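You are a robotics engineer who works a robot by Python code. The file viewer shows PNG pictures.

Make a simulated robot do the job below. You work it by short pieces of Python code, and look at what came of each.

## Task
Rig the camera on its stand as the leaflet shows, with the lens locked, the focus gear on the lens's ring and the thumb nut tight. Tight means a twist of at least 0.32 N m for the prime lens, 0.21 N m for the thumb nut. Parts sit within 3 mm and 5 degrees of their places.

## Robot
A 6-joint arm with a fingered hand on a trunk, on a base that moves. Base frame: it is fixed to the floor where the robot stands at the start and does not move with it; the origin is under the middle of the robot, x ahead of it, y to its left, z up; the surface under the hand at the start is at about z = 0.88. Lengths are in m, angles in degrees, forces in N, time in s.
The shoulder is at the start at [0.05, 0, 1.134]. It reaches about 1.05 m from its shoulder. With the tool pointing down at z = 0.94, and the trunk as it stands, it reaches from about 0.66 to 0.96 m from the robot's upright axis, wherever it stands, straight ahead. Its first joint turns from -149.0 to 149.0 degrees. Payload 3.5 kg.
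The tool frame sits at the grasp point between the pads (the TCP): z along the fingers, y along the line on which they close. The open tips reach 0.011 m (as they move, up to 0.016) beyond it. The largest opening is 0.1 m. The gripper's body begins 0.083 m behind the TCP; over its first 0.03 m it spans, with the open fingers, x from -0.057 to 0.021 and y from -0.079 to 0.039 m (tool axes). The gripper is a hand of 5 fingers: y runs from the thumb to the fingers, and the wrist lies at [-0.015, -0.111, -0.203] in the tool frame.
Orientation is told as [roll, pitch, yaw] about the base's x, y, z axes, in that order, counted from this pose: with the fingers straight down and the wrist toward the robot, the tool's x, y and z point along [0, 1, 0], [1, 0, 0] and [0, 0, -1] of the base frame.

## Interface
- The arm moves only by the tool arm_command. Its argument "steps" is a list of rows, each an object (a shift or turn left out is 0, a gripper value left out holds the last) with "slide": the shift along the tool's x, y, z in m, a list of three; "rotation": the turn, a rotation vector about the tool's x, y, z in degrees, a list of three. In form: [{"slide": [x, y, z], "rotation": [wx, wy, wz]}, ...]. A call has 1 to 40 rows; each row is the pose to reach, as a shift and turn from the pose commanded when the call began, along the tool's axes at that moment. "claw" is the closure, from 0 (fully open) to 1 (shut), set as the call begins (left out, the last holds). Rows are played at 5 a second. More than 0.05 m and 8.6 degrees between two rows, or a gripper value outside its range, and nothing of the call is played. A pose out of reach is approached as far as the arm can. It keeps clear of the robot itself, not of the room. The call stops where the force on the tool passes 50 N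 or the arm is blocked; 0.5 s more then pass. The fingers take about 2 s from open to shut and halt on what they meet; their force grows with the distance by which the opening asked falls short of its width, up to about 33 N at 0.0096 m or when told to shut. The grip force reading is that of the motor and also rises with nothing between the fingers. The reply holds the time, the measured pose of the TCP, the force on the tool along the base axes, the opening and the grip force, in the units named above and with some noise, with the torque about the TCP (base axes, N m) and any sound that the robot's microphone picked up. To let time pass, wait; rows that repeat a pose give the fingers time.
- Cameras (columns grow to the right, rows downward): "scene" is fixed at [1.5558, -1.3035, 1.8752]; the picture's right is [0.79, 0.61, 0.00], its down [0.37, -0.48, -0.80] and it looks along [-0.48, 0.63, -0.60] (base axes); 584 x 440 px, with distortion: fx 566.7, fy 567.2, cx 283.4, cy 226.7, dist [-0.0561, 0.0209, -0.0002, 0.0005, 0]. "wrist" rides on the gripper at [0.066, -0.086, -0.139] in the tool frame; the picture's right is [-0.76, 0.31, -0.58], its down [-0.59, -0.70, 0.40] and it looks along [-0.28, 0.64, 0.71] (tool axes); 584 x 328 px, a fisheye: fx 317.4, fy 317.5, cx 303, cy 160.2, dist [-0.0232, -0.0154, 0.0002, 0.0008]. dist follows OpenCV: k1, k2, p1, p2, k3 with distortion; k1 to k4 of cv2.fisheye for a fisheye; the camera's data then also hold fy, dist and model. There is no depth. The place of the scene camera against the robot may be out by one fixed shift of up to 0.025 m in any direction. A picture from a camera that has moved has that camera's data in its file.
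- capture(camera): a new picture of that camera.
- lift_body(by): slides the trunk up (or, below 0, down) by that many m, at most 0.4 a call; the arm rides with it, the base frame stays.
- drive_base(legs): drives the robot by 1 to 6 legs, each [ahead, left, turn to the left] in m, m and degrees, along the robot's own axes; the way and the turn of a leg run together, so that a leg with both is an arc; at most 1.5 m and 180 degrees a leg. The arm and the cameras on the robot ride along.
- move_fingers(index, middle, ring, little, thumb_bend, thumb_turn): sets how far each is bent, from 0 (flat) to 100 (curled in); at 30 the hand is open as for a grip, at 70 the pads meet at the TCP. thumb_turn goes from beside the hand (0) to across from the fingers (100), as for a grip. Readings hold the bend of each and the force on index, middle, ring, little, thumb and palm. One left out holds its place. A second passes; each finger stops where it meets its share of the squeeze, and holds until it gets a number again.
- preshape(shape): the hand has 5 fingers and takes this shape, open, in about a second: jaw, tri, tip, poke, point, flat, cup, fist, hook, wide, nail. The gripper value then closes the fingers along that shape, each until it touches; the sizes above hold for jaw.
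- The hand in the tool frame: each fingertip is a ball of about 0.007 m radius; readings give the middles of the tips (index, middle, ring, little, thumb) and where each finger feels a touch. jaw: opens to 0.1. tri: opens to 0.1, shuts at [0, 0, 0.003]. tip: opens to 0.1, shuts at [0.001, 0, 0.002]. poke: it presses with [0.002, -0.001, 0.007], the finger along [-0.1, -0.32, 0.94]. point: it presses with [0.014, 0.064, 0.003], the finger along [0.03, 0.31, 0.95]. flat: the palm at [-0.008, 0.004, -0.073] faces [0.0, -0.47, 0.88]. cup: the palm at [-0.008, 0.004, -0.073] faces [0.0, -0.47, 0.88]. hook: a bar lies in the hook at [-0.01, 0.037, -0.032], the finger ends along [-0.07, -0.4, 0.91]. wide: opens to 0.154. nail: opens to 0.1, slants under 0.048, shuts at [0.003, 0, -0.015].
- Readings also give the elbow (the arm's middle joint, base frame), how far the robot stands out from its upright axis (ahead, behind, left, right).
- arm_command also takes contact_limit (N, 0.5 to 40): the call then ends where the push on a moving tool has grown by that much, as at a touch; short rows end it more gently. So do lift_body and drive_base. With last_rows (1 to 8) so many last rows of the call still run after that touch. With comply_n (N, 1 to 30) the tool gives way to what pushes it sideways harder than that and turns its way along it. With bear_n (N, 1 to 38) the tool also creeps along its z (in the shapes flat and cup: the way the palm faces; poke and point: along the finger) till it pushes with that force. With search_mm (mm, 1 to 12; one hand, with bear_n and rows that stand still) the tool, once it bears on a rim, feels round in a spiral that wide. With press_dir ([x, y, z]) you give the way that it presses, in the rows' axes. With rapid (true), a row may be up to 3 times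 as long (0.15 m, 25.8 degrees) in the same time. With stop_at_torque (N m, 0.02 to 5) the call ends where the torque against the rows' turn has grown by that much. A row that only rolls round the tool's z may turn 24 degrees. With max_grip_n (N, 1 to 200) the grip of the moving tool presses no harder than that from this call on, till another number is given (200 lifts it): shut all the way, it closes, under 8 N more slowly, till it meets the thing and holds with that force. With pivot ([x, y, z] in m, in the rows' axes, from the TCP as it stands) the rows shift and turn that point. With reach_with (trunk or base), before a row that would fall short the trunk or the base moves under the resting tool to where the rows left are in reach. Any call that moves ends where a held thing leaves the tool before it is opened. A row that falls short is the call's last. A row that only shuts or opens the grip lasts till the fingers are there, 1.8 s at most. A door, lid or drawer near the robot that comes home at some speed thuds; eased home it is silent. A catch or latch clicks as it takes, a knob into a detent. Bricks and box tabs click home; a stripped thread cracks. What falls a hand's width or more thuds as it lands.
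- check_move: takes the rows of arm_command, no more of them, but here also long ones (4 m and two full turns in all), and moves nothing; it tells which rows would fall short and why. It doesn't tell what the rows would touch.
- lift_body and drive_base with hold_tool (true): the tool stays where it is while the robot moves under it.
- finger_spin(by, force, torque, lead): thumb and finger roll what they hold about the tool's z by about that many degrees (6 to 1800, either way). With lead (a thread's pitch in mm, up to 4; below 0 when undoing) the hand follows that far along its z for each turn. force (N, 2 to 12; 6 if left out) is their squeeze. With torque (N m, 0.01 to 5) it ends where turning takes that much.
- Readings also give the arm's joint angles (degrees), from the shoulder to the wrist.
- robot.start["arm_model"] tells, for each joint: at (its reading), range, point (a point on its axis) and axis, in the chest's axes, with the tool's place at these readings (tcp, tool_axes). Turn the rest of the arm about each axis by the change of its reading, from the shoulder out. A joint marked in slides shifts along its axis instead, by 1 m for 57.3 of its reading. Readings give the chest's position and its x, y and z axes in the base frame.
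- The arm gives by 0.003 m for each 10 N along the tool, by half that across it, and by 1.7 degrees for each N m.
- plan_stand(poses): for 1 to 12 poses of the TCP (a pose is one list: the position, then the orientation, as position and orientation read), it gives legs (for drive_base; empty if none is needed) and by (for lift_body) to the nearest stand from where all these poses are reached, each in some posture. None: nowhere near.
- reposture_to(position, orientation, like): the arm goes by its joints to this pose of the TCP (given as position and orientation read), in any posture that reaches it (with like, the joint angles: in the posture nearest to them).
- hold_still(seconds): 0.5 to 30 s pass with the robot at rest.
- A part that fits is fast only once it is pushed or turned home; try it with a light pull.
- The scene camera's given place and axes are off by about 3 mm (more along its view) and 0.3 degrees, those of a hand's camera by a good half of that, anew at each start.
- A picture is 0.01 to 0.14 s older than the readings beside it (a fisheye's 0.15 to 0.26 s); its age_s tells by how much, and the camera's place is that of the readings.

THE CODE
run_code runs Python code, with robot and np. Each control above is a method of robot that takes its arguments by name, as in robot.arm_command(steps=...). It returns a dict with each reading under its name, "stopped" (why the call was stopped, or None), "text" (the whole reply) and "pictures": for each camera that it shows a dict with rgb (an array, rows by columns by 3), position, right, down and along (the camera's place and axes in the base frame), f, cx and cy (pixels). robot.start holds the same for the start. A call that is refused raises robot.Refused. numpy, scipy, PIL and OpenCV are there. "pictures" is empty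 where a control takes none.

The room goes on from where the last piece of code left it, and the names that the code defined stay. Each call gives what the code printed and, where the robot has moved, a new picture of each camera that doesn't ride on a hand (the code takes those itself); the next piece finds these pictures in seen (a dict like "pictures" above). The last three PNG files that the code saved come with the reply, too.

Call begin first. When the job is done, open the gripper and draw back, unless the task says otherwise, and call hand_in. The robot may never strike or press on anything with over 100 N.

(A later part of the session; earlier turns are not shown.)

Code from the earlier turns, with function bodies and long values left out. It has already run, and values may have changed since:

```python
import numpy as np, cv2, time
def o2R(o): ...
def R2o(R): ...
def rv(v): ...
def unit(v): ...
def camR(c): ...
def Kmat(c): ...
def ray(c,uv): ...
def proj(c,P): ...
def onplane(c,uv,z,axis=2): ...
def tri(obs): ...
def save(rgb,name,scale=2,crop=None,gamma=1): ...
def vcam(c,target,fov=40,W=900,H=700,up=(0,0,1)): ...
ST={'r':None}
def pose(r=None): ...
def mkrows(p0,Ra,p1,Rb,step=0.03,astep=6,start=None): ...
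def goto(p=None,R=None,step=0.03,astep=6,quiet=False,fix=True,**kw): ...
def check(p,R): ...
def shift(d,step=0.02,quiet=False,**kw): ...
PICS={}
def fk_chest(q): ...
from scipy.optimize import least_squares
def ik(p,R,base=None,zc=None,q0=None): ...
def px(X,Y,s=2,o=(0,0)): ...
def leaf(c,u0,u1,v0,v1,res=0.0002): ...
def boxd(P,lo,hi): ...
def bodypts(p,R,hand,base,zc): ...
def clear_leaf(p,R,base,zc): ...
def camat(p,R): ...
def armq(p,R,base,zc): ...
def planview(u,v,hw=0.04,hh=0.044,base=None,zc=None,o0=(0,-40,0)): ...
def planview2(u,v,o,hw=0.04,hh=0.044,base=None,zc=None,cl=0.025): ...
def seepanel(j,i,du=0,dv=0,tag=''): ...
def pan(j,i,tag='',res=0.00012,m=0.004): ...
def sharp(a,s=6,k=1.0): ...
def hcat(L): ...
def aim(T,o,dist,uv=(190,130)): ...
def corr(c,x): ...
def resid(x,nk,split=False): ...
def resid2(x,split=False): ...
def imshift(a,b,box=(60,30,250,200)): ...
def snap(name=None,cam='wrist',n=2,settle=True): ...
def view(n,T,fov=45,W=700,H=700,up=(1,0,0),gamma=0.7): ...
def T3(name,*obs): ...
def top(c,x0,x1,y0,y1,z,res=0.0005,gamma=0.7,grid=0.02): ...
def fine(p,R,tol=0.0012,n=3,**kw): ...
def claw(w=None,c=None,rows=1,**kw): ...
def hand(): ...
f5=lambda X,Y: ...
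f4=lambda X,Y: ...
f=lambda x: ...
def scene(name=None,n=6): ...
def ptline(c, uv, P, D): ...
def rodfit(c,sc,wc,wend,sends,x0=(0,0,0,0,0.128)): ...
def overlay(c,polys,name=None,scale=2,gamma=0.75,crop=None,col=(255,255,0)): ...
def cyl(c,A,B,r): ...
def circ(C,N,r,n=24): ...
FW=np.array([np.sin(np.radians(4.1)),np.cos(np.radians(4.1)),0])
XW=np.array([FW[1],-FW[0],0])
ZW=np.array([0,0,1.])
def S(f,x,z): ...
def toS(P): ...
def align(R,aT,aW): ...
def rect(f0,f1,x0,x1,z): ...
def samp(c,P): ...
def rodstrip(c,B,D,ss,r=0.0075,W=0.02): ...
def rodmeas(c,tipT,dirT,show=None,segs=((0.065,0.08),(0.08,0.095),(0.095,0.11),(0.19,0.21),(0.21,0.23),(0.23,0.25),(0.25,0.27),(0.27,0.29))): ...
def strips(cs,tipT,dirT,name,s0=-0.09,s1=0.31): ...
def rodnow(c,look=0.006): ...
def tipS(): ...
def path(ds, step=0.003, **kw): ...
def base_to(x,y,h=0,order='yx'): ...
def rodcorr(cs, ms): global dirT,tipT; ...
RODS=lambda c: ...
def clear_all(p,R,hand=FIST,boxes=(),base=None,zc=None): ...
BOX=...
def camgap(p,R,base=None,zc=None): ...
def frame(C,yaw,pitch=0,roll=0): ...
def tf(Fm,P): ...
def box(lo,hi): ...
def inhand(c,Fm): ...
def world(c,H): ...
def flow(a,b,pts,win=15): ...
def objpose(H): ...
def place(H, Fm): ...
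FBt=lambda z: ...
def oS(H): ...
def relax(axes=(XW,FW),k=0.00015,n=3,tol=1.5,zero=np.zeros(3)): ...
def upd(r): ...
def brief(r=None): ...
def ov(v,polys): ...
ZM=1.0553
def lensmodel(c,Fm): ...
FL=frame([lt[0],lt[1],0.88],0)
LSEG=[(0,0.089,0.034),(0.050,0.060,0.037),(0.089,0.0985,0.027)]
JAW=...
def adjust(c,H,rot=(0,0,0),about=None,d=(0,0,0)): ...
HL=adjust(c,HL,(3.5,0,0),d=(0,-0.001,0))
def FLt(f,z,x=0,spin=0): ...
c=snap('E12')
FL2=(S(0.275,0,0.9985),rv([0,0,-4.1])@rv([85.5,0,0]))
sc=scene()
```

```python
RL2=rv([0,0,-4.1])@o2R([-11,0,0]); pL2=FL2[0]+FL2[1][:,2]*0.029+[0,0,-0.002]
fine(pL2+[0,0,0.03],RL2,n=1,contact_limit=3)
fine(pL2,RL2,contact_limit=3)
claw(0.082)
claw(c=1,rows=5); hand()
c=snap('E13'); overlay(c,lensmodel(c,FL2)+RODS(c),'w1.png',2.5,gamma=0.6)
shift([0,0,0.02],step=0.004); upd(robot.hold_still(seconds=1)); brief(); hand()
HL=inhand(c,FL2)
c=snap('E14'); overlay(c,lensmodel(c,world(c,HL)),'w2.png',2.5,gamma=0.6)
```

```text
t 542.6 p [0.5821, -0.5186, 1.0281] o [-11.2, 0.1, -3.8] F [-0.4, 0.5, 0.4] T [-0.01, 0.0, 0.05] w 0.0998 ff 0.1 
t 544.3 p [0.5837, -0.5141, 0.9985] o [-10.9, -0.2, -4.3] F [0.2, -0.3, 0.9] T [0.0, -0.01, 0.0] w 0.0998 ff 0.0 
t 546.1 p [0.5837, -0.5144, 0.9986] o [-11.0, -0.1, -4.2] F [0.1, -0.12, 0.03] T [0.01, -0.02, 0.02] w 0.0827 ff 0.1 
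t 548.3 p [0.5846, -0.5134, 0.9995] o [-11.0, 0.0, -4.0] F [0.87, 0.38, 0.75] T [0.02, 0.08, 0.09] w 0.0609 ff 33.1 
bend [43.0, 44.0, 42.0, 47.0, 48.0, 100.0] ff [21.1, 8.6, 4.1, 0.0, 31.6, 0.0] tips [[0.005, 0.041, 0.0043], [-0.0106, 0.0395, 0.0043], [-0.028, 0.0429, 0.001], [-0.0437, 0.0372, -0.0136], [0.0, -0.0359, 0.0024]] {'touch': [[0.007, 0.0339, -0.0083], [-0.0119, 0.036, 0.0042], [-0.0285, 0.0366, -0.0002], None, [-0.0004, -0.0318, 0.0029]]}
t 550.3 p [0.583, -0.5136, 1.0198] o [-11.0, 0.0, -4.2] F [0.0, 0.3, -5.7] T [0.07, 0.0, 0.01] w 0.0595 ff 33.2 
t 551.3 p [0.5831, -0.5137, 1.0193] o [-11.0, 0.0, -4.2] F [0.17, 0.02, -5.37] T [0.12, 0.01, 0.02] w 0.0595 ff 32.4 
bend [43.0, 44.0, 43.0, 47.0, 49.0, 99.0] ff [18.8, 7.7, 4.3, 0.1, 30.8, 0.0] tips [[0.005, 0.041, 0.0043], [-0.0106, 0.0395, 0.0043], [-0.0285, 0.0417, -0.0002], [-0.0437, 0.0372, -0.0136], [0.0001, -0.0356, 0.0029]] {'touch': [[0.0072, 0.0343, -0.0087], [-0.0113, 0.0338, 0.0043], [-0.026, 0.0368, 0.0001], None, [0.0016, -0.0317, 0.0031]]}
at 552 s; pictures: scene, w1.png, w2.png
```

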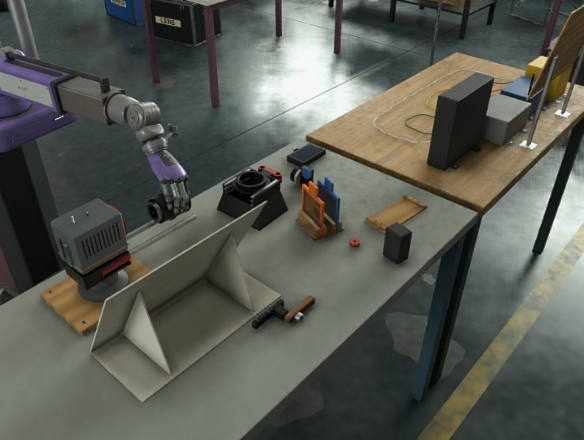

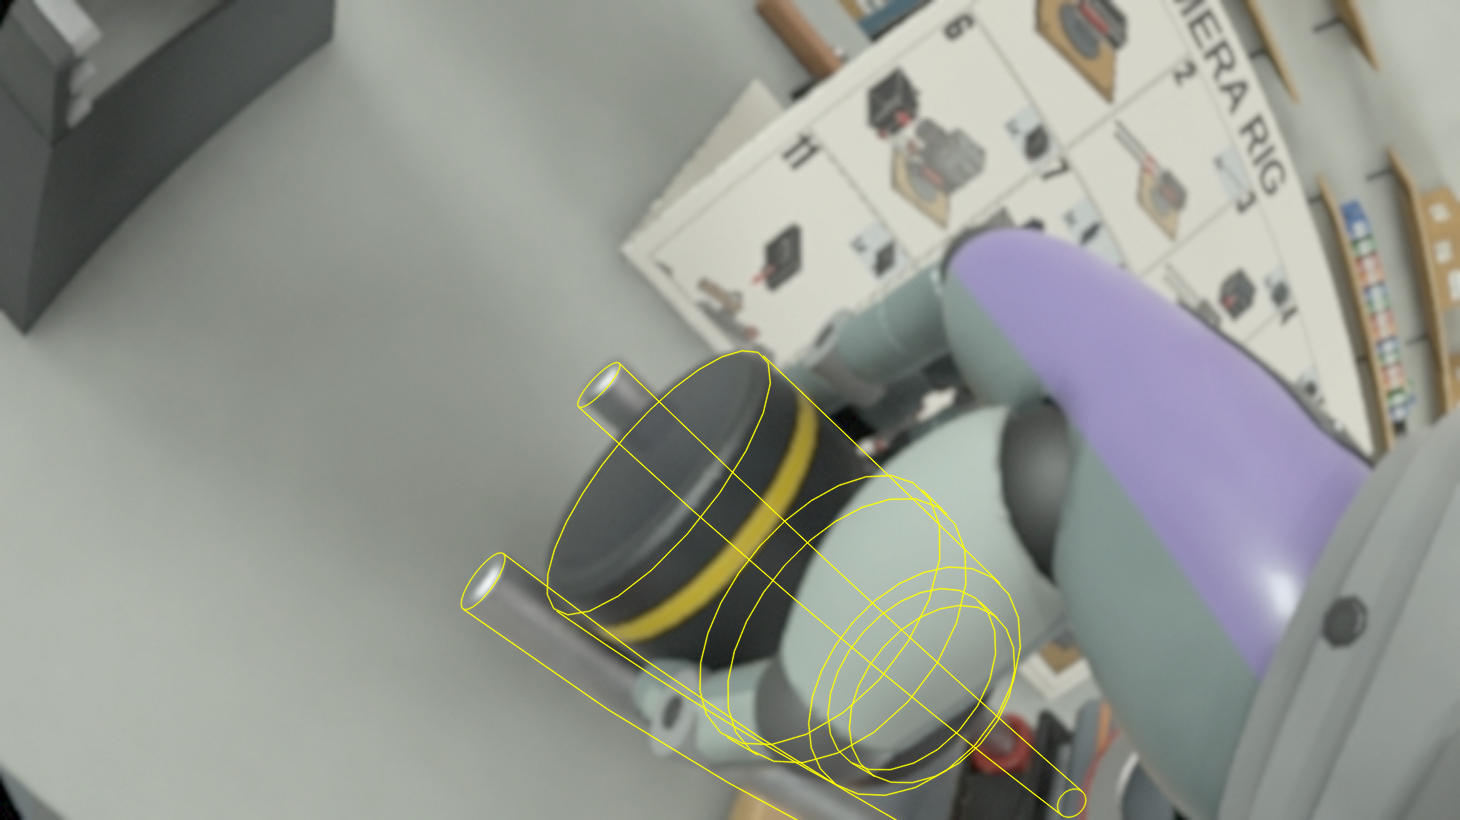

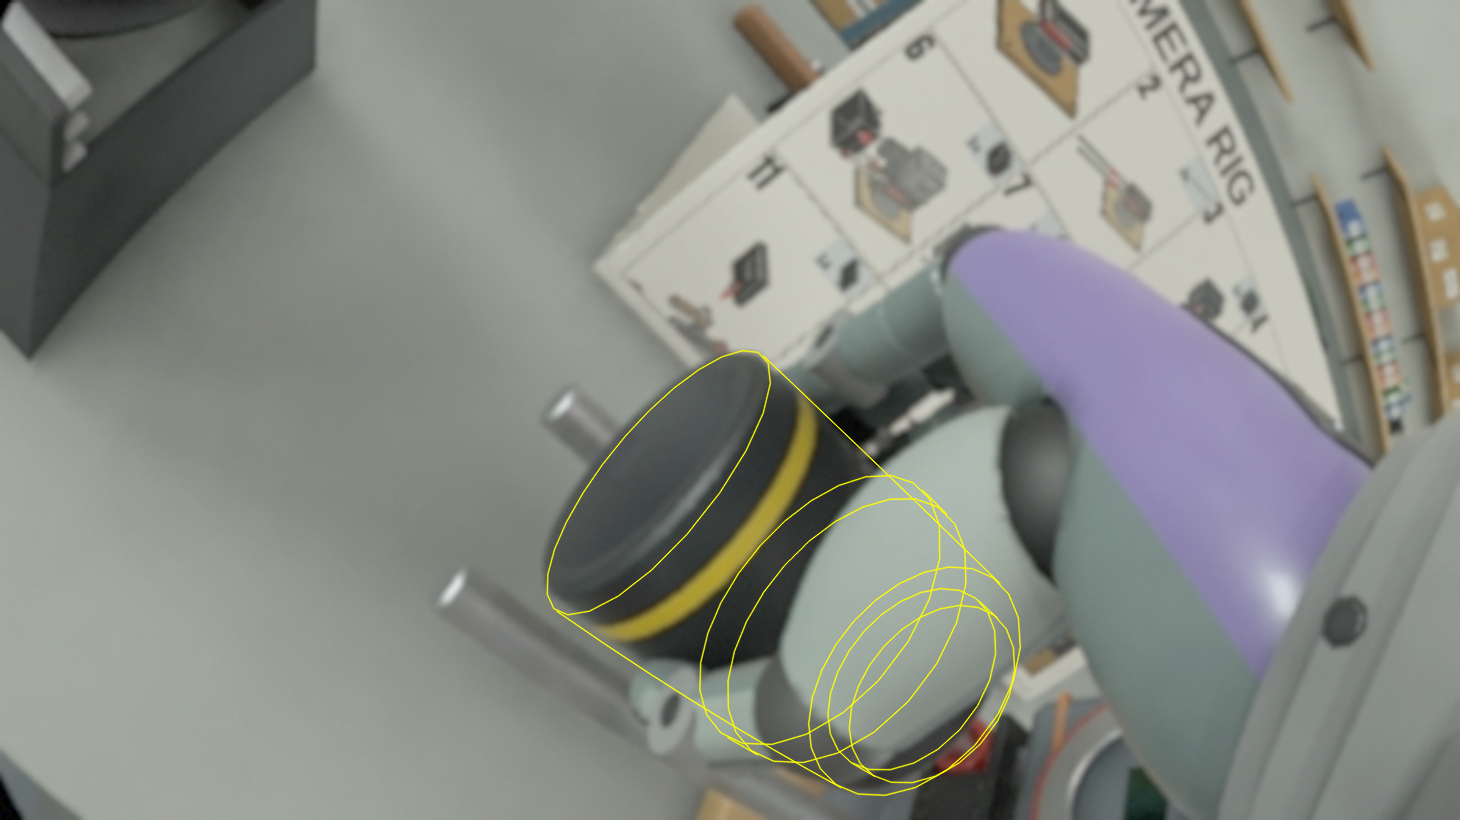

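```python
p,R=place(HL,FLt(0.25,ZM,spin=6)); print(p,R2o(R),ik(p,R),camgap(p,R))
goto(p,R,step=0.01,astep=3)
c=snap('E15',n=3); sc=scene('E15s',n=8); sc['tcp']=c['tcp']
W=world(c,HL)
v1=view(c,W[0]+W[1][:,2]*0.03,50,up=(0,0,1),gamma=0.6); v2=view(sc,W[0]+W[1][:,2]*0.05,6,up=(0,0,1),gamma=0.6)
def lensmodel(c,Fm):
    C,R=Fm; a=R[:,2]; out=[]
    for z0,z1,r in LSEG: out+=cyl(c,C+a*z0,C+a*z1,r)
    return out+[[C+a*0.0985]]
save(hcat([ov(v1,lensmodel(v1,W)),ov(v2,lensmodel(v2,W))]),'w1.png',1)
save(hcat([v1['rgb'],v2['rgb']]),'w2.png',1)
```

```text
[ 0.5827 -0.5383  1.0539] [-6.4851  6.0407 -4.0114] (array([  0. ,  95.2,   0. ,  10.8,  -8. , -64.7,   2.8]), True) 97.3
t 553.2 p [0.5843, -0.5386, 1.0544] o [-6.4, 5.9, -3.7] F [0.2, -0.4, -5.4] T [0.11, 0.04, 0.01] w 0.0595 ff 33.1
at 554 s; pictures: scene, w1.png, w2.png
```

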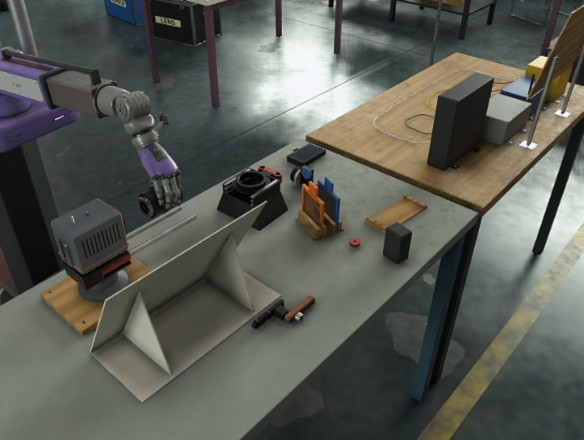

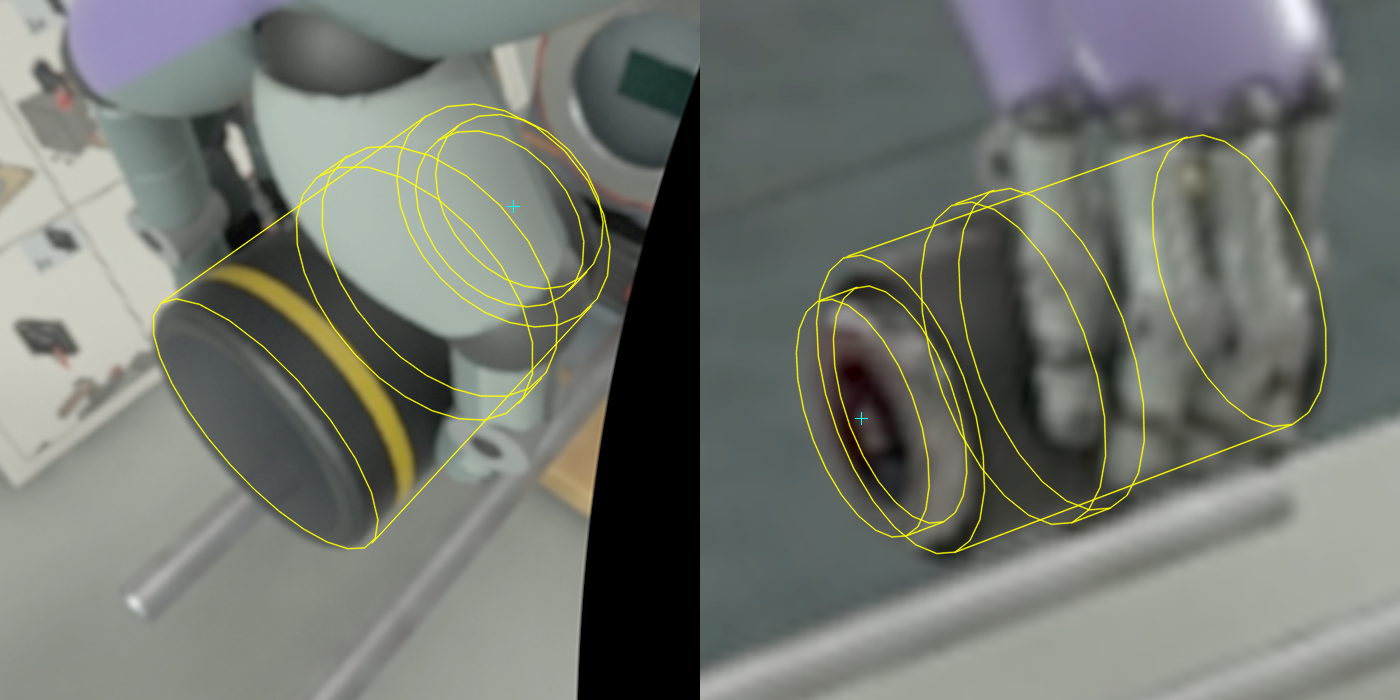

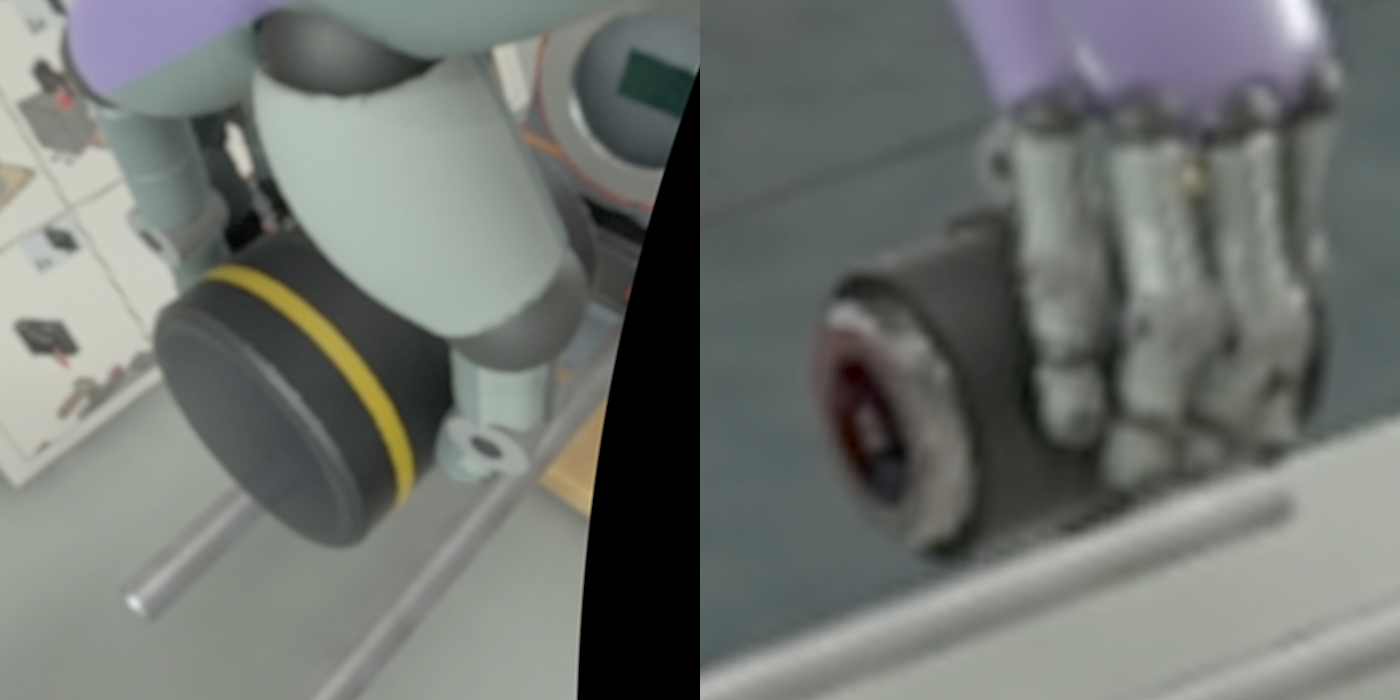

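```python
def yellowpts(c,Fm,s=0.0135,r=0.0342):
    C,R=Fm; a=R[:,2]; out=[]
    for t in np.radians(np.arange(0,360,5)):
        n=R[:,0]*np.cos(t)+R[:,1]*np.sin(t); P=C+n*r+a*s
        if n@unit(c['position']-P)<0.25: continue
        ds=np.arange(-0.008,0.008,0.0002); col,uv=samp(c,P+ds[:,None]*a); y=np.clip(col[:,0]-col[:,2]-25,0,None)
        if y.max()<35 or y[0]>5 or y[-1]>5: continue
        out.append((y@uv)/y.sum())
    return np.array(out)
def circres(c,uv,C,a,r):
    d=ray(c,uv); t=((C-c['position'])@a)/(d@a); P=c['position']+d*t[:,None]
    Q=circ(C,a,r,720); q=proj(c,Q); j=np.argmin(((q[None]-uv[:,None])**2).sum(-1),1); j=np.clip(j,1,719)
    tg=q[j+1]-q[j-1]; tg/=np.linalg.norm(tg,axis=1)[:,None]; return np.cross(tg,uv-q[j])
for k in ('E5','E6','E3','E4'):
    uv=yellowpts(PICS[k],FL); s_=least_squares(lambda x:circres(PICS[k],uv,FL[0]+[0,0,x[0]],ZW,0.0342),[0.0135]); print(k,len(uv),s_.x,s_.fun.std())
uv=yellowpts(c,W); print(len(uv))
def pert(Fm,x,about): M=rv(x[3:6]); return (about+M@(Fm[0]-about)+x[:3]/1000,M@Fm[1])
def sil(v,u,C,a,r): return abs(ptline(v,u,C,a))-r
def f(x):
    C,R=pert(W,x,c['tcp'][0]); a=R[:,2]
    return np.r_[circres(c,uv,C+a*0.0135,a,0.0342)/0.4,(proj(v2,C+a*0.0985)+x[6:8]-[172,428])/3,x[6:8]/4,
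      [sil(v1,u,C,a,0.034)/0.0004 for u in((180,289),(400,505),(425,478),(262,236))],x[:3]/2,x[3:6]/3]
s_=least_squares(f,np.zeros(8)); print(s_.x,s_.fun.round(1))
W2=pert(W,s_.x,c['tcp'][0]); print(toS(W2[0]),toS(W2[0]+W2[1][:,2]*0.0985),toS(W[0]),toS(W[0]+W[1][:,2]*0.0985))
save(hcat([ov(v1,lensmodel(v1,W2)+[circ(W2[0]+W2[1][:,2]*0.0135,W2[1][:,2],0.0342)]),ov(v2,lensmodel(v2,W2))]),'w1.png',1)
```

```text
E5 14 [0.0153] 0.05943122448787105
E6 18 [0.0153] 0.2836352830474662
E3 8 [0.0152] 0.09066695070326149
Traceback (most recent call last):
  File "code84", line 16, in <module>
    uv=yellowpts(PICS[k],FL); s_=least_squares(lambda x:circres(PICS[k],uv,FL[0]+[0,0,x[0]],ZW,0.0342),[0.0135]); print(k,len(uv),s_.x,s_.fun.std())
                                 ~~~~~~~~~~~~~^^^^^^^^^^^^^^^^^^^^^^^^^^^^^^^^^^^^^^^^^^^^^^^^^^^^^^^^^^^^^^^^^^
  File "code84", line 16, in <lambda>
    uv=yellowpts(PICS[k],FL); s_=least_squares(lambda x:circres(PICS[k],uv,FL[0]+[0,0,x[0]],ZW,0.0342),[0.0135]); print(k,len(uv),s_.x,s_.fun.std())
                                                        ~~~~~~~^^^^^^^^^^^^^^^^^^^^^^^^^^^^^^^^^^^^^^^
  File "code84", line 12, in circres
    d=ray(c,uv); t=((C-c['position'])@a)/(d@a); P=c['position']+d*t[:,None]
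IndexError: index 0 is out of bounds for axis 0 with size 0
at 554 s; pictures: none, as the robot has not moved
```

```python
uv=yellowpts(c,W,0.0153); print(len(uv))
def pert(Fm,x,about): M=rv(x[3:6]); return (about+M@(Fm[0]-about)+x[:3]/1000,M@Fm[1])
def sil(v,u,C,a,r): return abs(ptline(v,u,C,a))-r
def f(x):
    C,R=pert(W,x,c['tcp'][0]); a=R[:,2]
    return np.r_[circres(c,uv,C+a*0.0153,a,0.0342)/0.4,(proj(v2,C+a*0.0985)+x[6:8]-[172,428])/3,x[6:8]/4,
      [sil(v1,u,C,a,0.034)/0.0004 for u in((180,289),(400,505),(425,478))],x[:3]/2,x[3:6]/3]
s_=least_squares(f,np.zeros(8)); print(s_.x,s_.fun.round(1))
W2=pert(W,s_.x,c['tcp'][0]); print(toS(W2[0]),toS(W2[0]+W2[1][:,2]*0.0985),toS(W[0]),toS(W[0]+W[1][:,2]*0.0985))
save(hcat([ov(v1,lensmodel(v1,W2)+[circ(W2[0]+W2[1][:,2]*0.0153,W2[1][:,2],0.0342)]),ov(v2,lensmodel(v2,W2))]),'w1.png',1)
```

```text
11
[ 2.0087  2.9165 -2.86   -0.4705  0.0454 -0.5302 -2.8967  1.924 ] [ 0.6  0.4  0.1 -0.2 -0.2 -0.1 -0.2 -0.1 -0.  -0.1  0.3  0.5 -0.4 -0.7  0.5  1.1  0.2 -0.1  1.   1.5 -1.4 -0.2  0.  -0.2]
[0.2527 0.0035 1.0536] [0.1543 0.0028 1.054 ] [0.2497 0.0015 1.0566] [0.1512 0.0017 1.0563]
at 554 s; pictures: w1.png
```

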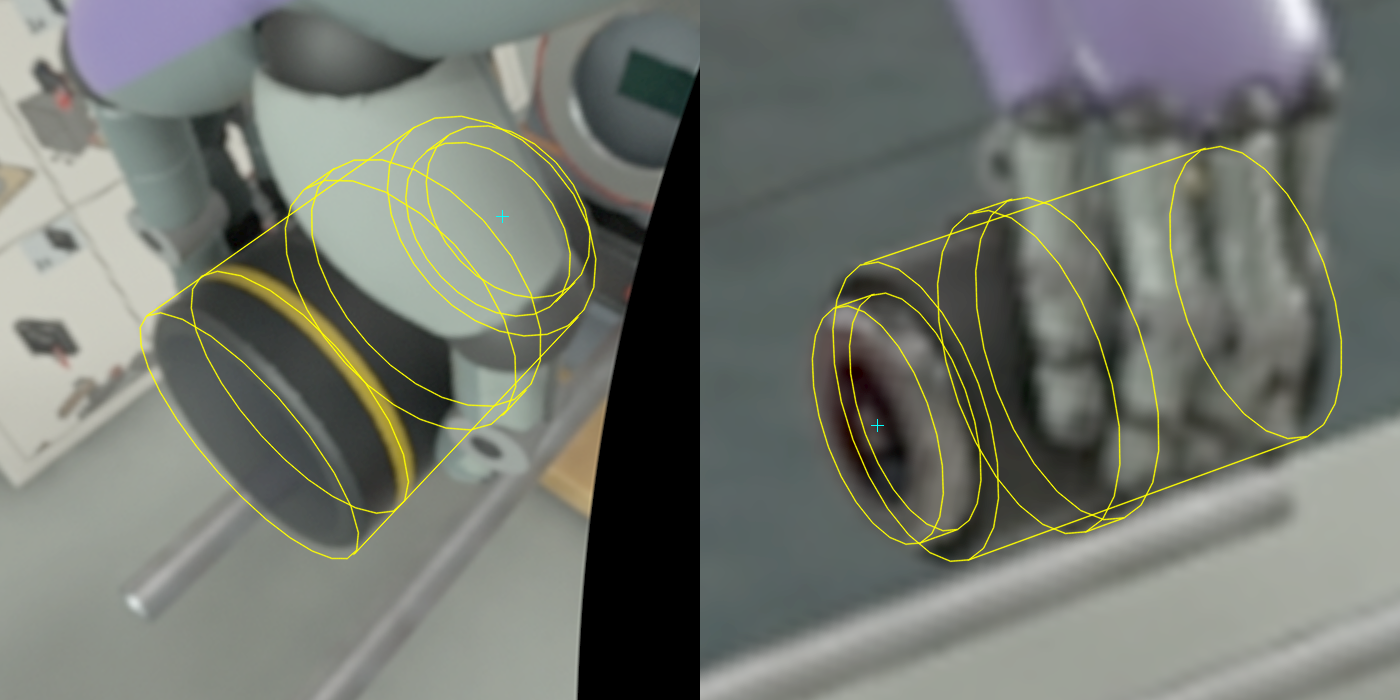

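```python
HL=inhand(c,W2)
def lS():
    C,R=objpose(HL); print('front',toS(C).round(4),'rear',toS(C+R[:,2]*0.0985).round(4))
p,R=place(HL,FLt(0.0985+0.082,ZM,spin=6))
goto(p+FW*0.01,R,step=0.01,quiet=True); fine(p,R,contact_limit=3); lS()
r=shift(-FW*0.02,step=0.002,contact_limit=4); lS()
upd(robot.hold_still(seconds=0.5)); brief()
c=snap('E16',n=2); overlay(c,lensmodel(c,world(c,HL))+[circ(S(0.074,0,ZM),FW,0.043),circ(S(0.074,0,ZM),FW,0.027)],'w1.png',2.5,gamma=0.6)
```

```text
t 557.4 p [0.5756, -0.6123, 1.0568] o [-6.0, 5.8, -3.2] F [0.4, 0.1, -5.7] T [0.13, -0.01, 0.0] w 0.0593 ff 32.3 
front [ 0.1787 -0.0002  1.0553] rear [0.0802 0.0002 1.0553]
t 559.2 p [0.5751, -0.6181, 1.0564] o [-6.0, 5.8, -3.2] F [-0.4, 2.9, -3.3] T [0.09, 0.04, 0.01] w 0.0597 ff 33.6 STOP:stopped in row 6: the force on the tool changed by as much as was asked; the commanded pose now lies
front [ 0.1729 -0.0003  1.0549] rear [0.0744 0.0001 1.0549]
t 559.7 p [0.5748, -0.618, 1.0562] o [-6.0, 5.8, -3.1] F [0.32, 2.44, -3.78] T [0.07, -0.01, 0.08] w 0.0597 ff 32.9
at 560 s; pictures: scene, w1.png
```

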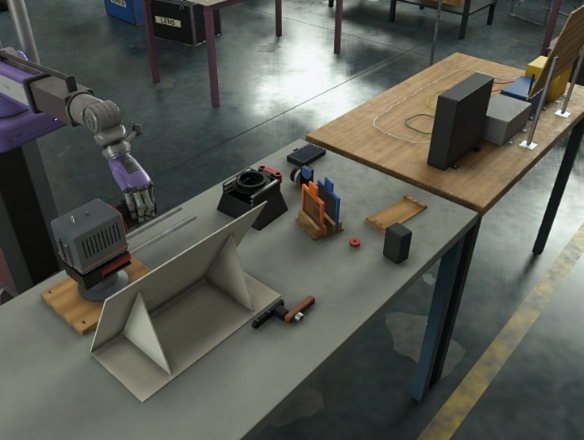

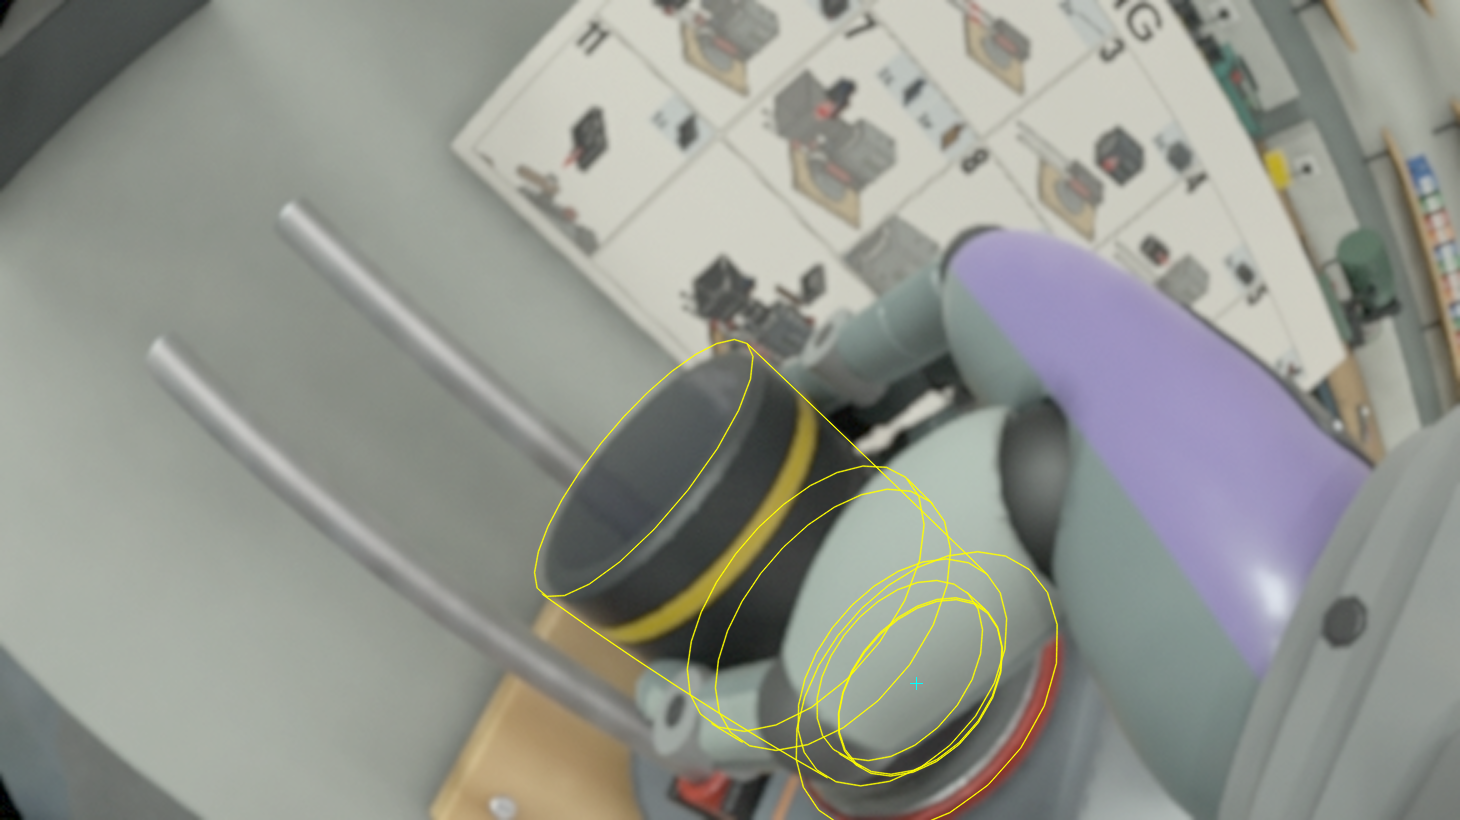

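```python
def feel(dirv,zero,n=8,fmax=10,step=0.0015,k=0.0006,show=None,lim=0.0015):
    dirv=unit(dirv)
    for i in range(n):
        Fm=np.array(ST['r']['mean force'])-zero; fa=-Fm@dirv; lat=Fm+dirv*fa
        d=lat*k; nd=np.linalg.norm(d)
        if nd>lim: d*=lim/nd
        if fa>fmax and np.linalg.norm(lat)<2: break
        if fa<fmax: d=d+dirv*step
        shift(d,quiet=True); upd(robot.hold_still(seconds=0.5)); brief()
        if show: show()
feel(-FW,np.array([0,0,-5.35]),show=lS,n=8)
```

```text
t 561.4 p [0.5756, -0.6183, 1.0578] o [-6.0, 5.8, -3.1] F [-0.22, 4.34, -3.87] T [0.08, 0.01, 0.03] w 0.0593 ff 32.9 
front [0.1728 0.0002 1.0563] rear [0.0743 0.0008 1.0563]
t 562.5 p [0.5758, -0.6203, 1.058] o [-5.9, 5.8, -3.1] F [1.4, 5.3, -3.65] T [0.12, 0.0, 0.05] w 0.0594 ff 33.2 
front [0.1708 0.0005 1.0566] rear [0.0723 0.0011 1.0564]
t 563.3 p [0.575, -0.621, 1.0601] o [-5.9, 5.8, -3.1] F [1.23, 6.08, -4.08] T [0.19, -0.03, 0.02] w 0.0593 ff 33.3 
front [ 0.17   -0.0002  1.0587] rear [0.0715 0.0003 1.0585]
t 564.5 p [0.576, -0.624, 1.0596] o [-5.9, 5.8, -3.1] F [0.06, 3.89, -7.04] T [0.12, 0.02, 0.11] w 0.0591 ff 32.8 
front [0.1671 0.001  1.0582] rear [0.0686 0.0016 1.058 ]
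t 565.5 p [0.5753, -0.6245, 1.0583] o [-6.0, 5.8, -3.1] F [0.09, 5.82, -6.04] T [0.04, 0.04, 0.08] w 0.0591 ff 33.4 
front [0.1666 0.0003 1.0568] rear [0.0681 0.0009 1.0568]
t 566.4 p [0.5748, -0.626, 1.0584] o [-6.0, 5.9, -2.9] F [-2.53, 8.42, -6.34] T [0.02, 0.01, 0.2] w 0.0584 ff 32.7 
front [ 0.165  -0.0002  1.0569] rear [0.0665 0.0007 1.0569]
t 567.3 p [0.5745, -0.6263, 1.0585] o [-6.0, 5.8, -2.8] F [1.79, 11.16, -5.75] T [0.06, 0.1, 0.23] w 0.0586 ff 33.2 
front [ 0.1647 -0.0005  1.057 ] rear [0.0662 0.0006 1.057 ]
at 567 s; pictures: scene
```

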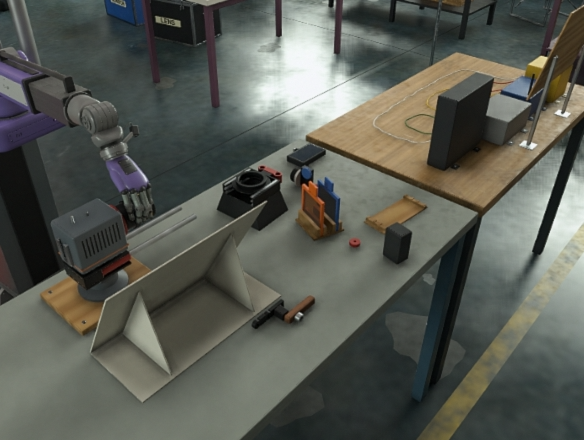

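```python
c=snap('E17',n=2); overlay(c,lensmodel(c,world(c,HL))+[circ(S(0.074,0,ZM),FW,0.043)],'w1.png',2.5,gamma=0.6)
def wrench(n=3):
    Ts=[];Fs=[]
    for i in range(n):
        r=upd(robot.hold_still(seconds=0.5)); Ts.append(r['torque']); Fs.append(r['mean force'])
    return np.mean(Fs,0),np.mean(Ts,0)
def axtorque(P,a,n=2):
    Fm,Tm=wrench(n); p,R=pose(); return (Tm+np.cross(p-P,Fm))@a,Fm
def turn(P,a,deg,astep=3,adv=0,**kw):
    p0,Ra=pose(); n=int(np.ceil(abs(deg)/astep)); at=Ra.T@unit(a)
    rows=[{'slide':(at*adv*(i+1)/n).tolist(),'rotation':(at*deg*(i+1)/n).tolist()} for i in range(n)]
    return upd(robot.arm_command(steps=rows,pivot=(Ra.T@(np.array(P)-p0)).tolist(),**kw))
def lensaxis():
    C,R=objpose(HL); return C+R[:,2]*0.06
for i in range(4):
    r=turn(lensaxis(),-FW,4,astep=2); t,Fm=axtorque(lensaxis(),FW); print(round(t,3),Fm.round(1),end=' '); brief(); lS()
    if t>0.35: break
```

```text
0.012 [ 1.8 12.2 -6. ] t 569.6 p [0.5737, -0.6261, 1.0581] o [-6.1, 2.1, -2.8] F [1.92, 12.55, -6.07] T [0.0, 0.03, 0.25] w 0.0593 ff 33.6 
front [ 0.1648 -0.0012  1.0567] rear [ 0.0664 -0.0001  1.0567]
0.034 [ 1.6 11.  -5.5] t 571.2 p [0.5736, -0.6262, 1.0581] o [-6.3, -2.2, -2.9] F [1.26, 11.19, -5.41] T [-0.04, 0.0, 0.2] w 0.059 ff 33.0 
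front [ 0.1647 -0.0012  1.0567] rear [ 0.0662 -0.0002  1.057 ]
0.036 [-0.4  9.2 -5.6] t 572.8 p [0.5735, -0.6261, 1.058] o [-6.3, -5.8, -3.2] F [-0.37, 9.38, -5.91] T [-0.07, 0.05, 0.19] w 0.0589 ff 33.0 
front [ 0.1648 -0.001   1.0567] rear [ 0.0663 -0.0006  1.0569]
0.033 [ 0.2  9.  -6. ] t 574.6 p [0.5733, -0.626, 1.0578] o [-6.3, -9.9, -2.7] F [-0.02, 9.02, -6.01] T [-0.02, 0.03, 0.13] w 0.0587 ff 33.1 
front [ 0.1649 -0.0014  1.0566] rear [ 0.0664 -0.0002  1.0568]
at 575 s; pictures: scene, w1.png
```

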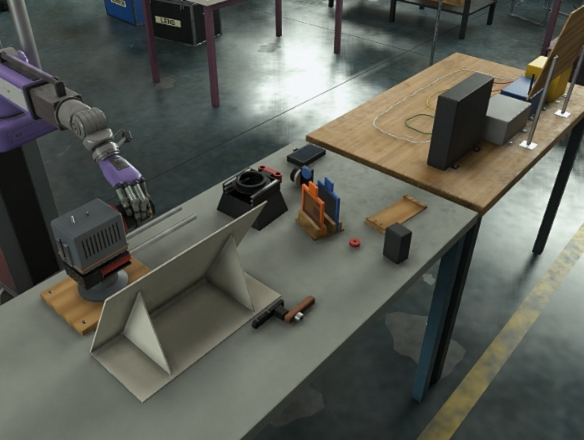

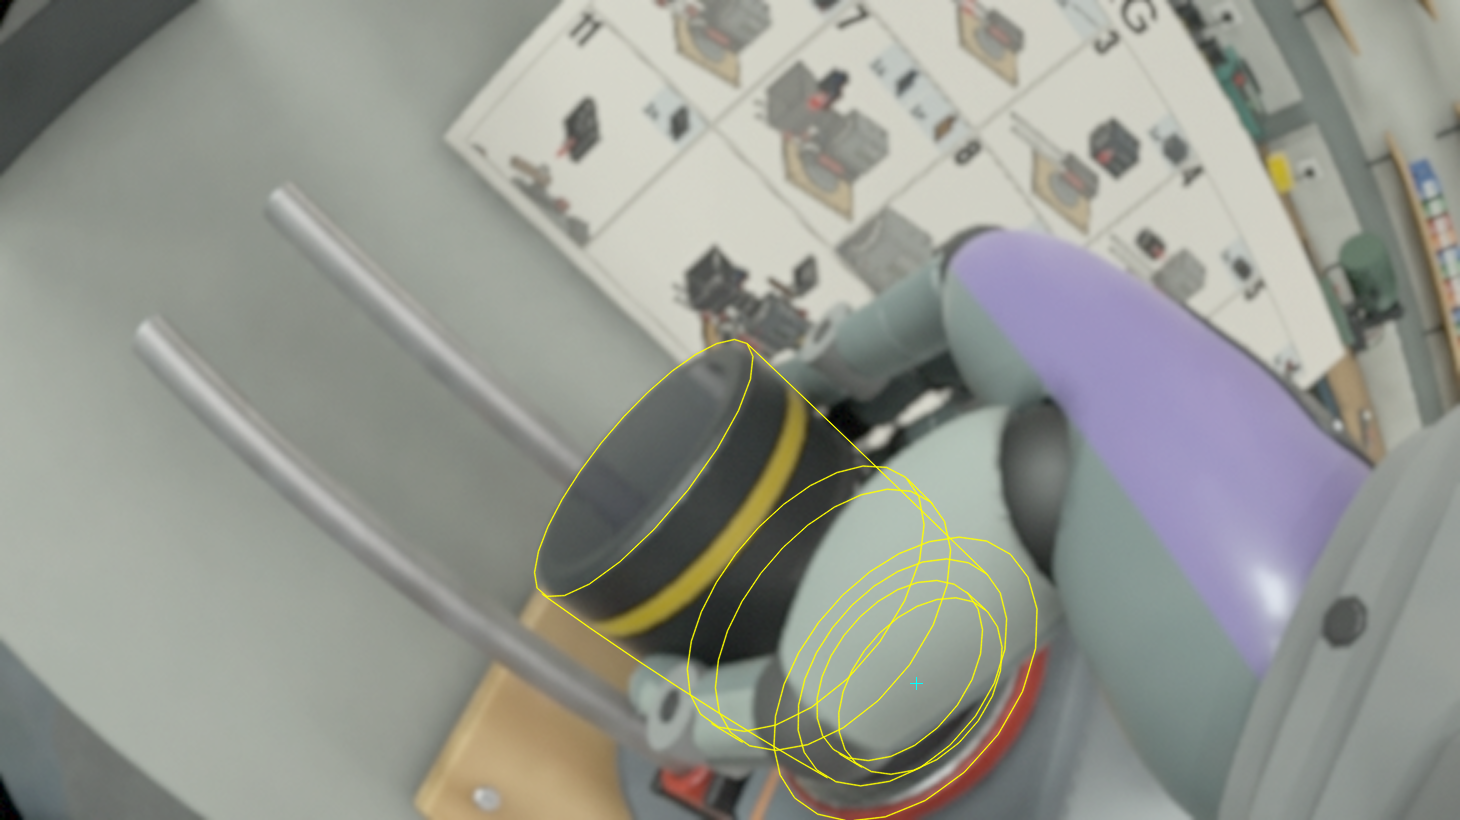

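```python
for i in range(6):
    r=turn(lensaxis(),-FW,4,astep=2); t,Fm=axtorque(lensaxis(),FW); print(round(t,3),Fm.round(1),ST['r']['joint angles'][4:],end=' '); brief()
    if t>0.3: break
lS()
c=snap('E18',n=2); overlay(c,lensmodel(c,world(c,HL))+[circ(S(0.074,0,ZM),FW,0.043)],'w1.png',2.5,gamma=0.6)
```

```text
0.073 [ 0.   9.1 -5.9] [-1.3, -41.1, -6.3] t 576.2 p [0.5741, -0.6265, 1.057] o [-6.3, -13.7, -3.0] F [0.07, 9.11, -5.85] T [-0.11, 0.08, 0.2] w 0.0587 ff 33.1 
0.044 [ 1.1  9.1 -5.5] [-0.8, -35.9, -6.4] t 577.8 p [0.5739, -0.6265, 1.0567] o [-6.5, -17.8, -3.0] F [1.08, 9.14, -5.57] T [-0.07, 0.07, 0.22] w 0.0587 ff 32.7 
0.056 [-0.6  6.8 -6.4] [-1.0, -30.5, -6.0] t 579.6 p [0.5739, -0.6264, 1.0566] o [-6.8, -21.9, -2.9] F [-0.83, 6.95, -6.38] T [-0.04, 0.07, 0.14] w 0.0586 ff 32.6 
0.05 [ 1.   7.7 -4.2] [-0.4, -25.2, -6.4] t 581.2 p [0.5735, -0.6266, 1.0567] o [-6.9, -25.9, -2.8] F [0.82, 7.58, -4.52] T [-0.05, 0.05, 0.17] w 0.0587 ff 32.7 
0.051 [-0.9  8.8 -6. ] [0.6, -19.8, -7.0] t 582.9 p [0.5735, -0.6271, 1.0567] o [-6.9, -29.9, -2.7] F [-0.61, 8.96, -5.9] T [0.01, 0.07, 0.13] w 0.0586 ff 32.9 
0.093 [-0.6  7.8 -5.6] [-0.3, -14.2, -6.0] t 584.9 p [0.5738, -0.6267, 1.0565] o [-7.2, -33.9, -2.8] F [-0.72, 7.9, -5.34] T [-0.03, 0.09, 0.11] w 0.0586 ff 33.1 
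front [ 0.1642 -0.0002  1.0557] rear [0.0657 0.     1.0567]
at 585 s; pictures: scene, w1.png
```

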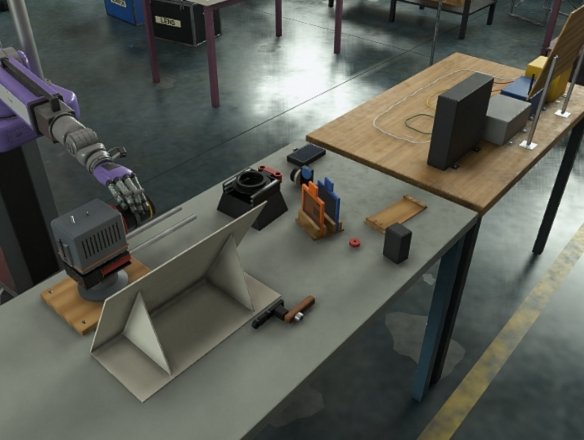

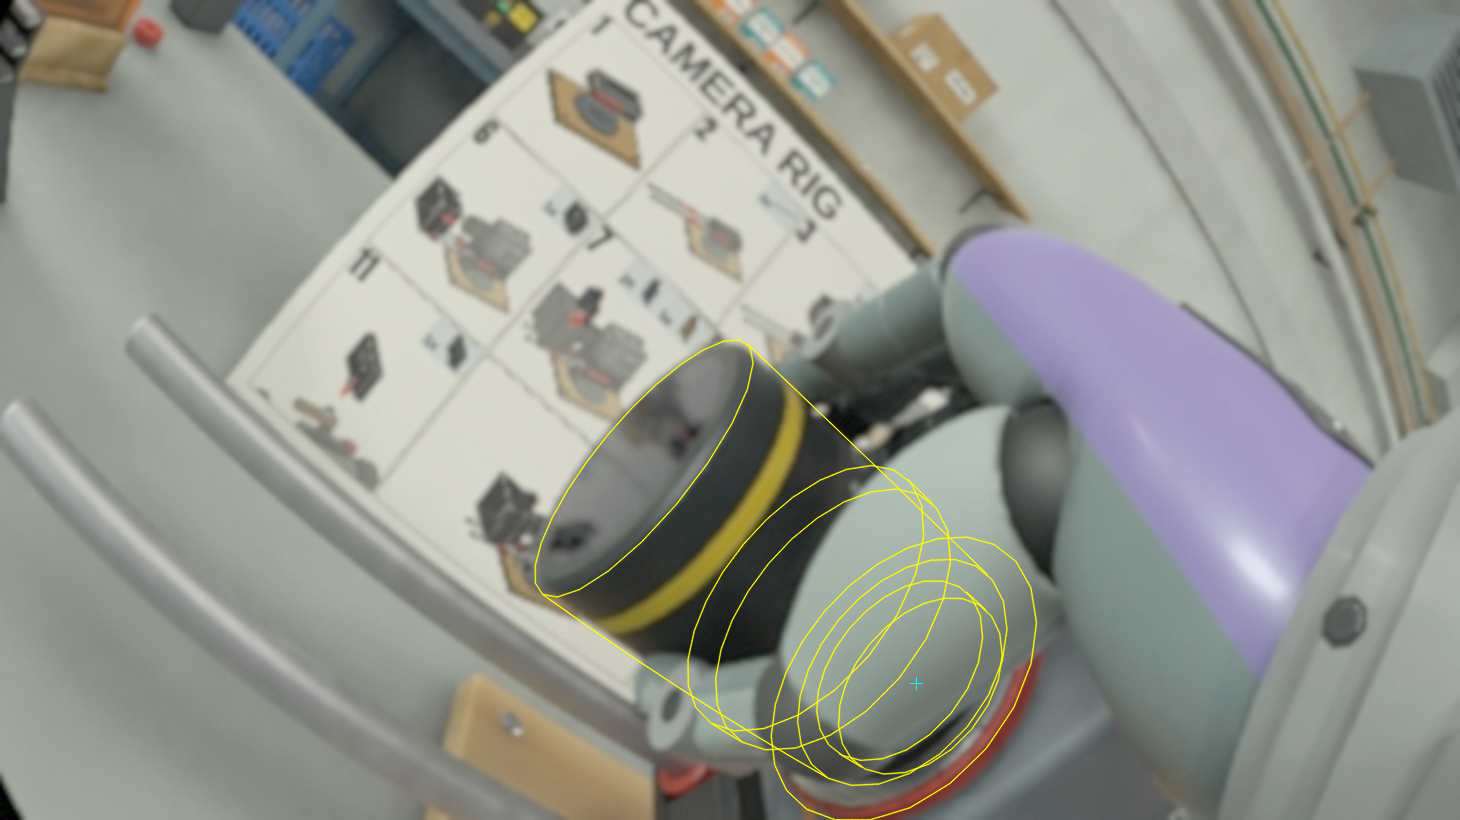

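```python
def chkturn(P,a,deg,astep=4):
    p0,Ra=pose(); n=int(np.ceil(abs(deg)/astep)); rows=[]
    for i in range(n):
        M=rv(unit(a)*deg*(i+1)/n); p=P+M@(p0-P)
        rows.append({'slide':(Ra.T@(p-p0)).tolist(),'rotation':(Ra.T@unit(a)*deg*(i+1)/n).tolist()})
    print(robot.check_move(steps=rows)['text'].split('\n')[0]); print(ik(p,M@Ra),clear_all(p,M@Ra,JAW,{k:BOX[k] for k in('rods',)}))
chkturn(lensaxis(),-FW,24); chkturn(lensaxis(),-FW,8)
for i in range(2):
    r=turn(lensaxis(),-FW,3,astep=1.5); t,Fm=axtorque(lensaxis(),FW); print(round(t,3),Fm.round(1),ST['r']['joint angles'],end=' '); brief()
    if t>0.3: break
```

```text
every row is in reach
(array([ 9. , 75.2,  0. ,  3.3, -1.3, 19.9, -3.2]), True) {'leaf': 0.206, 'table': 0.117, 'rods': 0.017}
every row is in reach
(array([  8.8,  82.2,   0. ,   3.3,   4.4,  -3. , -10.2]), True) {'leaf': 0.191, 'table': 0.127, 'rods': 0.027}
0.163 [-2.1  7.6 -6.7] [8.9, 84.3, 0.0, 3.5, 2.3, -10.1, -8.2] t 587.3 p [0.5738, -0.6268, 1.0565] o [-7.1, -36.9, -2.6] F [-2.22, 7.73, -6.61] T [0.02, 0.2, 0.07] w 0.0586 ff 33.7 
0.147 [-3.7  5.7 -6.7] [8.8, 83.1, 0.0, 3.3, 0.1, -6.1, -5.7] t 589.2 p [0.5739, -0.6264, 1.0563] o [-7.4, -39.7, -2.8] F [-3.83, 5.66, -6.6] T [-0.14, 0.15, 0.16] w 0.0586 ff 33.1
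at 589 s; pictures: scene
```

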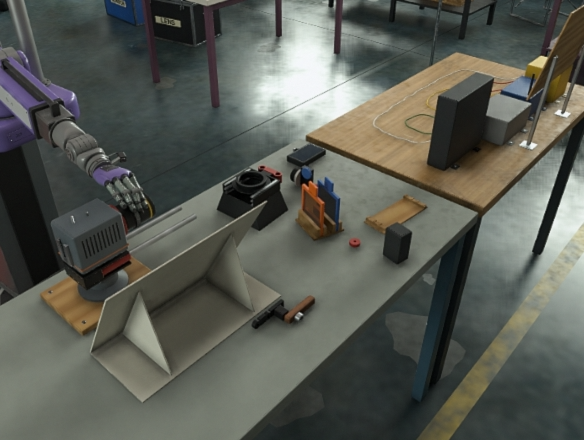

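```python
Z0=np.array([0,0,-5.35])
for i in range(7):
    relax(axes=(XW,ZW),k=0.0002,n=1,tol=2.5,zero=Z0)
    r=turn(lensaxis(),-FW,3,astep=1.5); t,Fm=axtorque(lensaxis(),FW); print(round(t,3),Fm.round(1),ST['r']['joint angles'][4:],end=' '); brief()
    if t>0.42 or r['stopped']: break
```

```text
t 589.9 p [0.5738, -0.6264, 1.0562] o [-7.4, -39.7, -2.7] F [-2.53, 5.93, -6.05] T [-0.05, 0.22, 0.15] w 0.0585 ff 32.9 
0.189 [ 1.3  5.4 -3.6] [4.8, -1.9, -10.3] t 591.6 p [0.5736, -0.6257, 1.0549] o [-7.6, -42.6, -2.8] F [1.31, 5.41, -3.92] T [-0.06, 0.23, 0.12] w 0.0584 ff 33.0 
0.245 [ 2.3  4.8 -5.8] [-1.6, 2.5, -3.7] t 593.4 p [0.5735, -0.6258, 1.0548] o [-7.5, -45.6, -2.6] F [2.38, 4.97, -5.85] T [-0.05, 0.25, 0.15] w 0.0583 ff 32.8 
0.285 [ 3.2  6.8 -5.8] [-2.4, 6.7, -2.7] t 595.3 p [0.5733, -0.626, 1.0545] o [-7.8, -48.5, -2.5] F [3.09, 7.1, -6.07] T [-0.06, 0.3, 0.17] w 0.0584 ff 33.5 
t 596.0 p [0.5734, -0.6261, 1.0546] o [-7.8, -48.5, -2.5] F [1.91, 8.1, -6.06] T [-0.06, 0.29, 0.16] w 0.0587 ff 33.1 
0.334 [ 0.8  9.2 -4.2] [-2.5, 10.7, -2.4] t 597.7 p [0.5731, -0.6267, 1.0552] o [-7.9, -51.3, -2.2] F [0.8, 9.18, -4.1] T [-0.08, 0.36, 0.16] w 0.0587 ff 32.5 
0.301 [-0.7  8.6 -4.3] [-2.3, 14.9, -2.3] t 599.4 p [0.5732, -0.6268, 1.0551] o [-8.0, -54.3, -2.1] F [-0.78, 8.34, -4.33] T [-0.17, 0.33, 0.11] w 0.0587 ff 32.7 
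0.45 [ 0.2  6.5 -5. ] [-1.6, 19.1, -3.0] t 601.0 p [0.5731, -0.6267, 1.0549] o [-8.6, -57.1, -1.6] F [0.4, 6.53, -4.86] T [-0.08, 0.47, 0.12] w 0.0586 ff 32.9
at 601 s; pictures: scene
```

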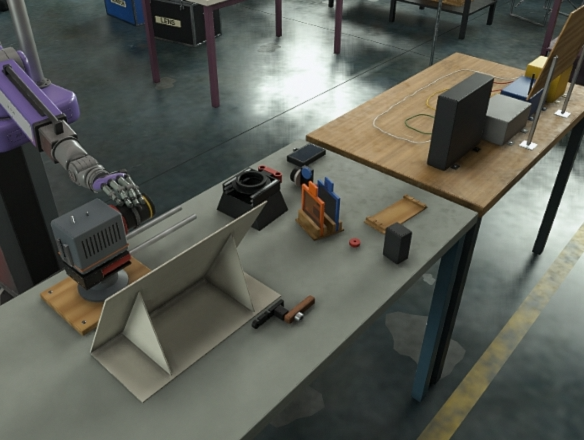

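```python
t,Fm=axtorque(lensaxis(),FW,4); print(t,Fm)
for i in range(3):
    r=turn(lensaxis(),-FW,2.5,astep=1.25); t,Fm=axtorque(lensaxis(),FW,3); print(round(t,3),Fm.round(1),ST['r']['joint angles'][4:],end=' '); brief()
    if t>0.5 or r['stopped']: break
hand()
c=snap('E19',n=2); overlay(c,lensmodel(c,world(c,HL))+[circ(S(0.074,0,ZM),FW,0.043)],'w1.png',2.5,gamma=0.6)
```

```text
0.45698622803471967 [-0.04    6.545  -4.8925]
0.881 [-0.1  7.9 -3.1] [-1.5, 21.5, -2.9] t 605.2 p [0.5728, -0.6268, 1.0534] o [-8.5, -58.8, -1.7] F [0.1, 7.65, -3.55] T [-0.01, 0.89, 0.14] w 0.06 ff 33.1 
bend [43.0, 43.0, 41.0, 47.0, 49.0, 100.0] ff [15.9, 9.8, 4.4, 0.0, 34.6, 0.0] tips [[0.0068, 0.0419, 0.0046], [-0.0109, 0.0409, 0.0054], [-0.0277, 0.0445, 0.0007], [-0.0437, 0.0372, -0.0136], [0.0012, -0.0338, 0.0023]] {'touch': [[0.0064, 0.0365, -0.0037], [-0.0119, 0.0357, 0.0049], [-0.0259, 0.039, -0.0005], None, [0.0008, -0.0305, 0.0031]]}
at 606 s; pictures: scene, w1.png
```

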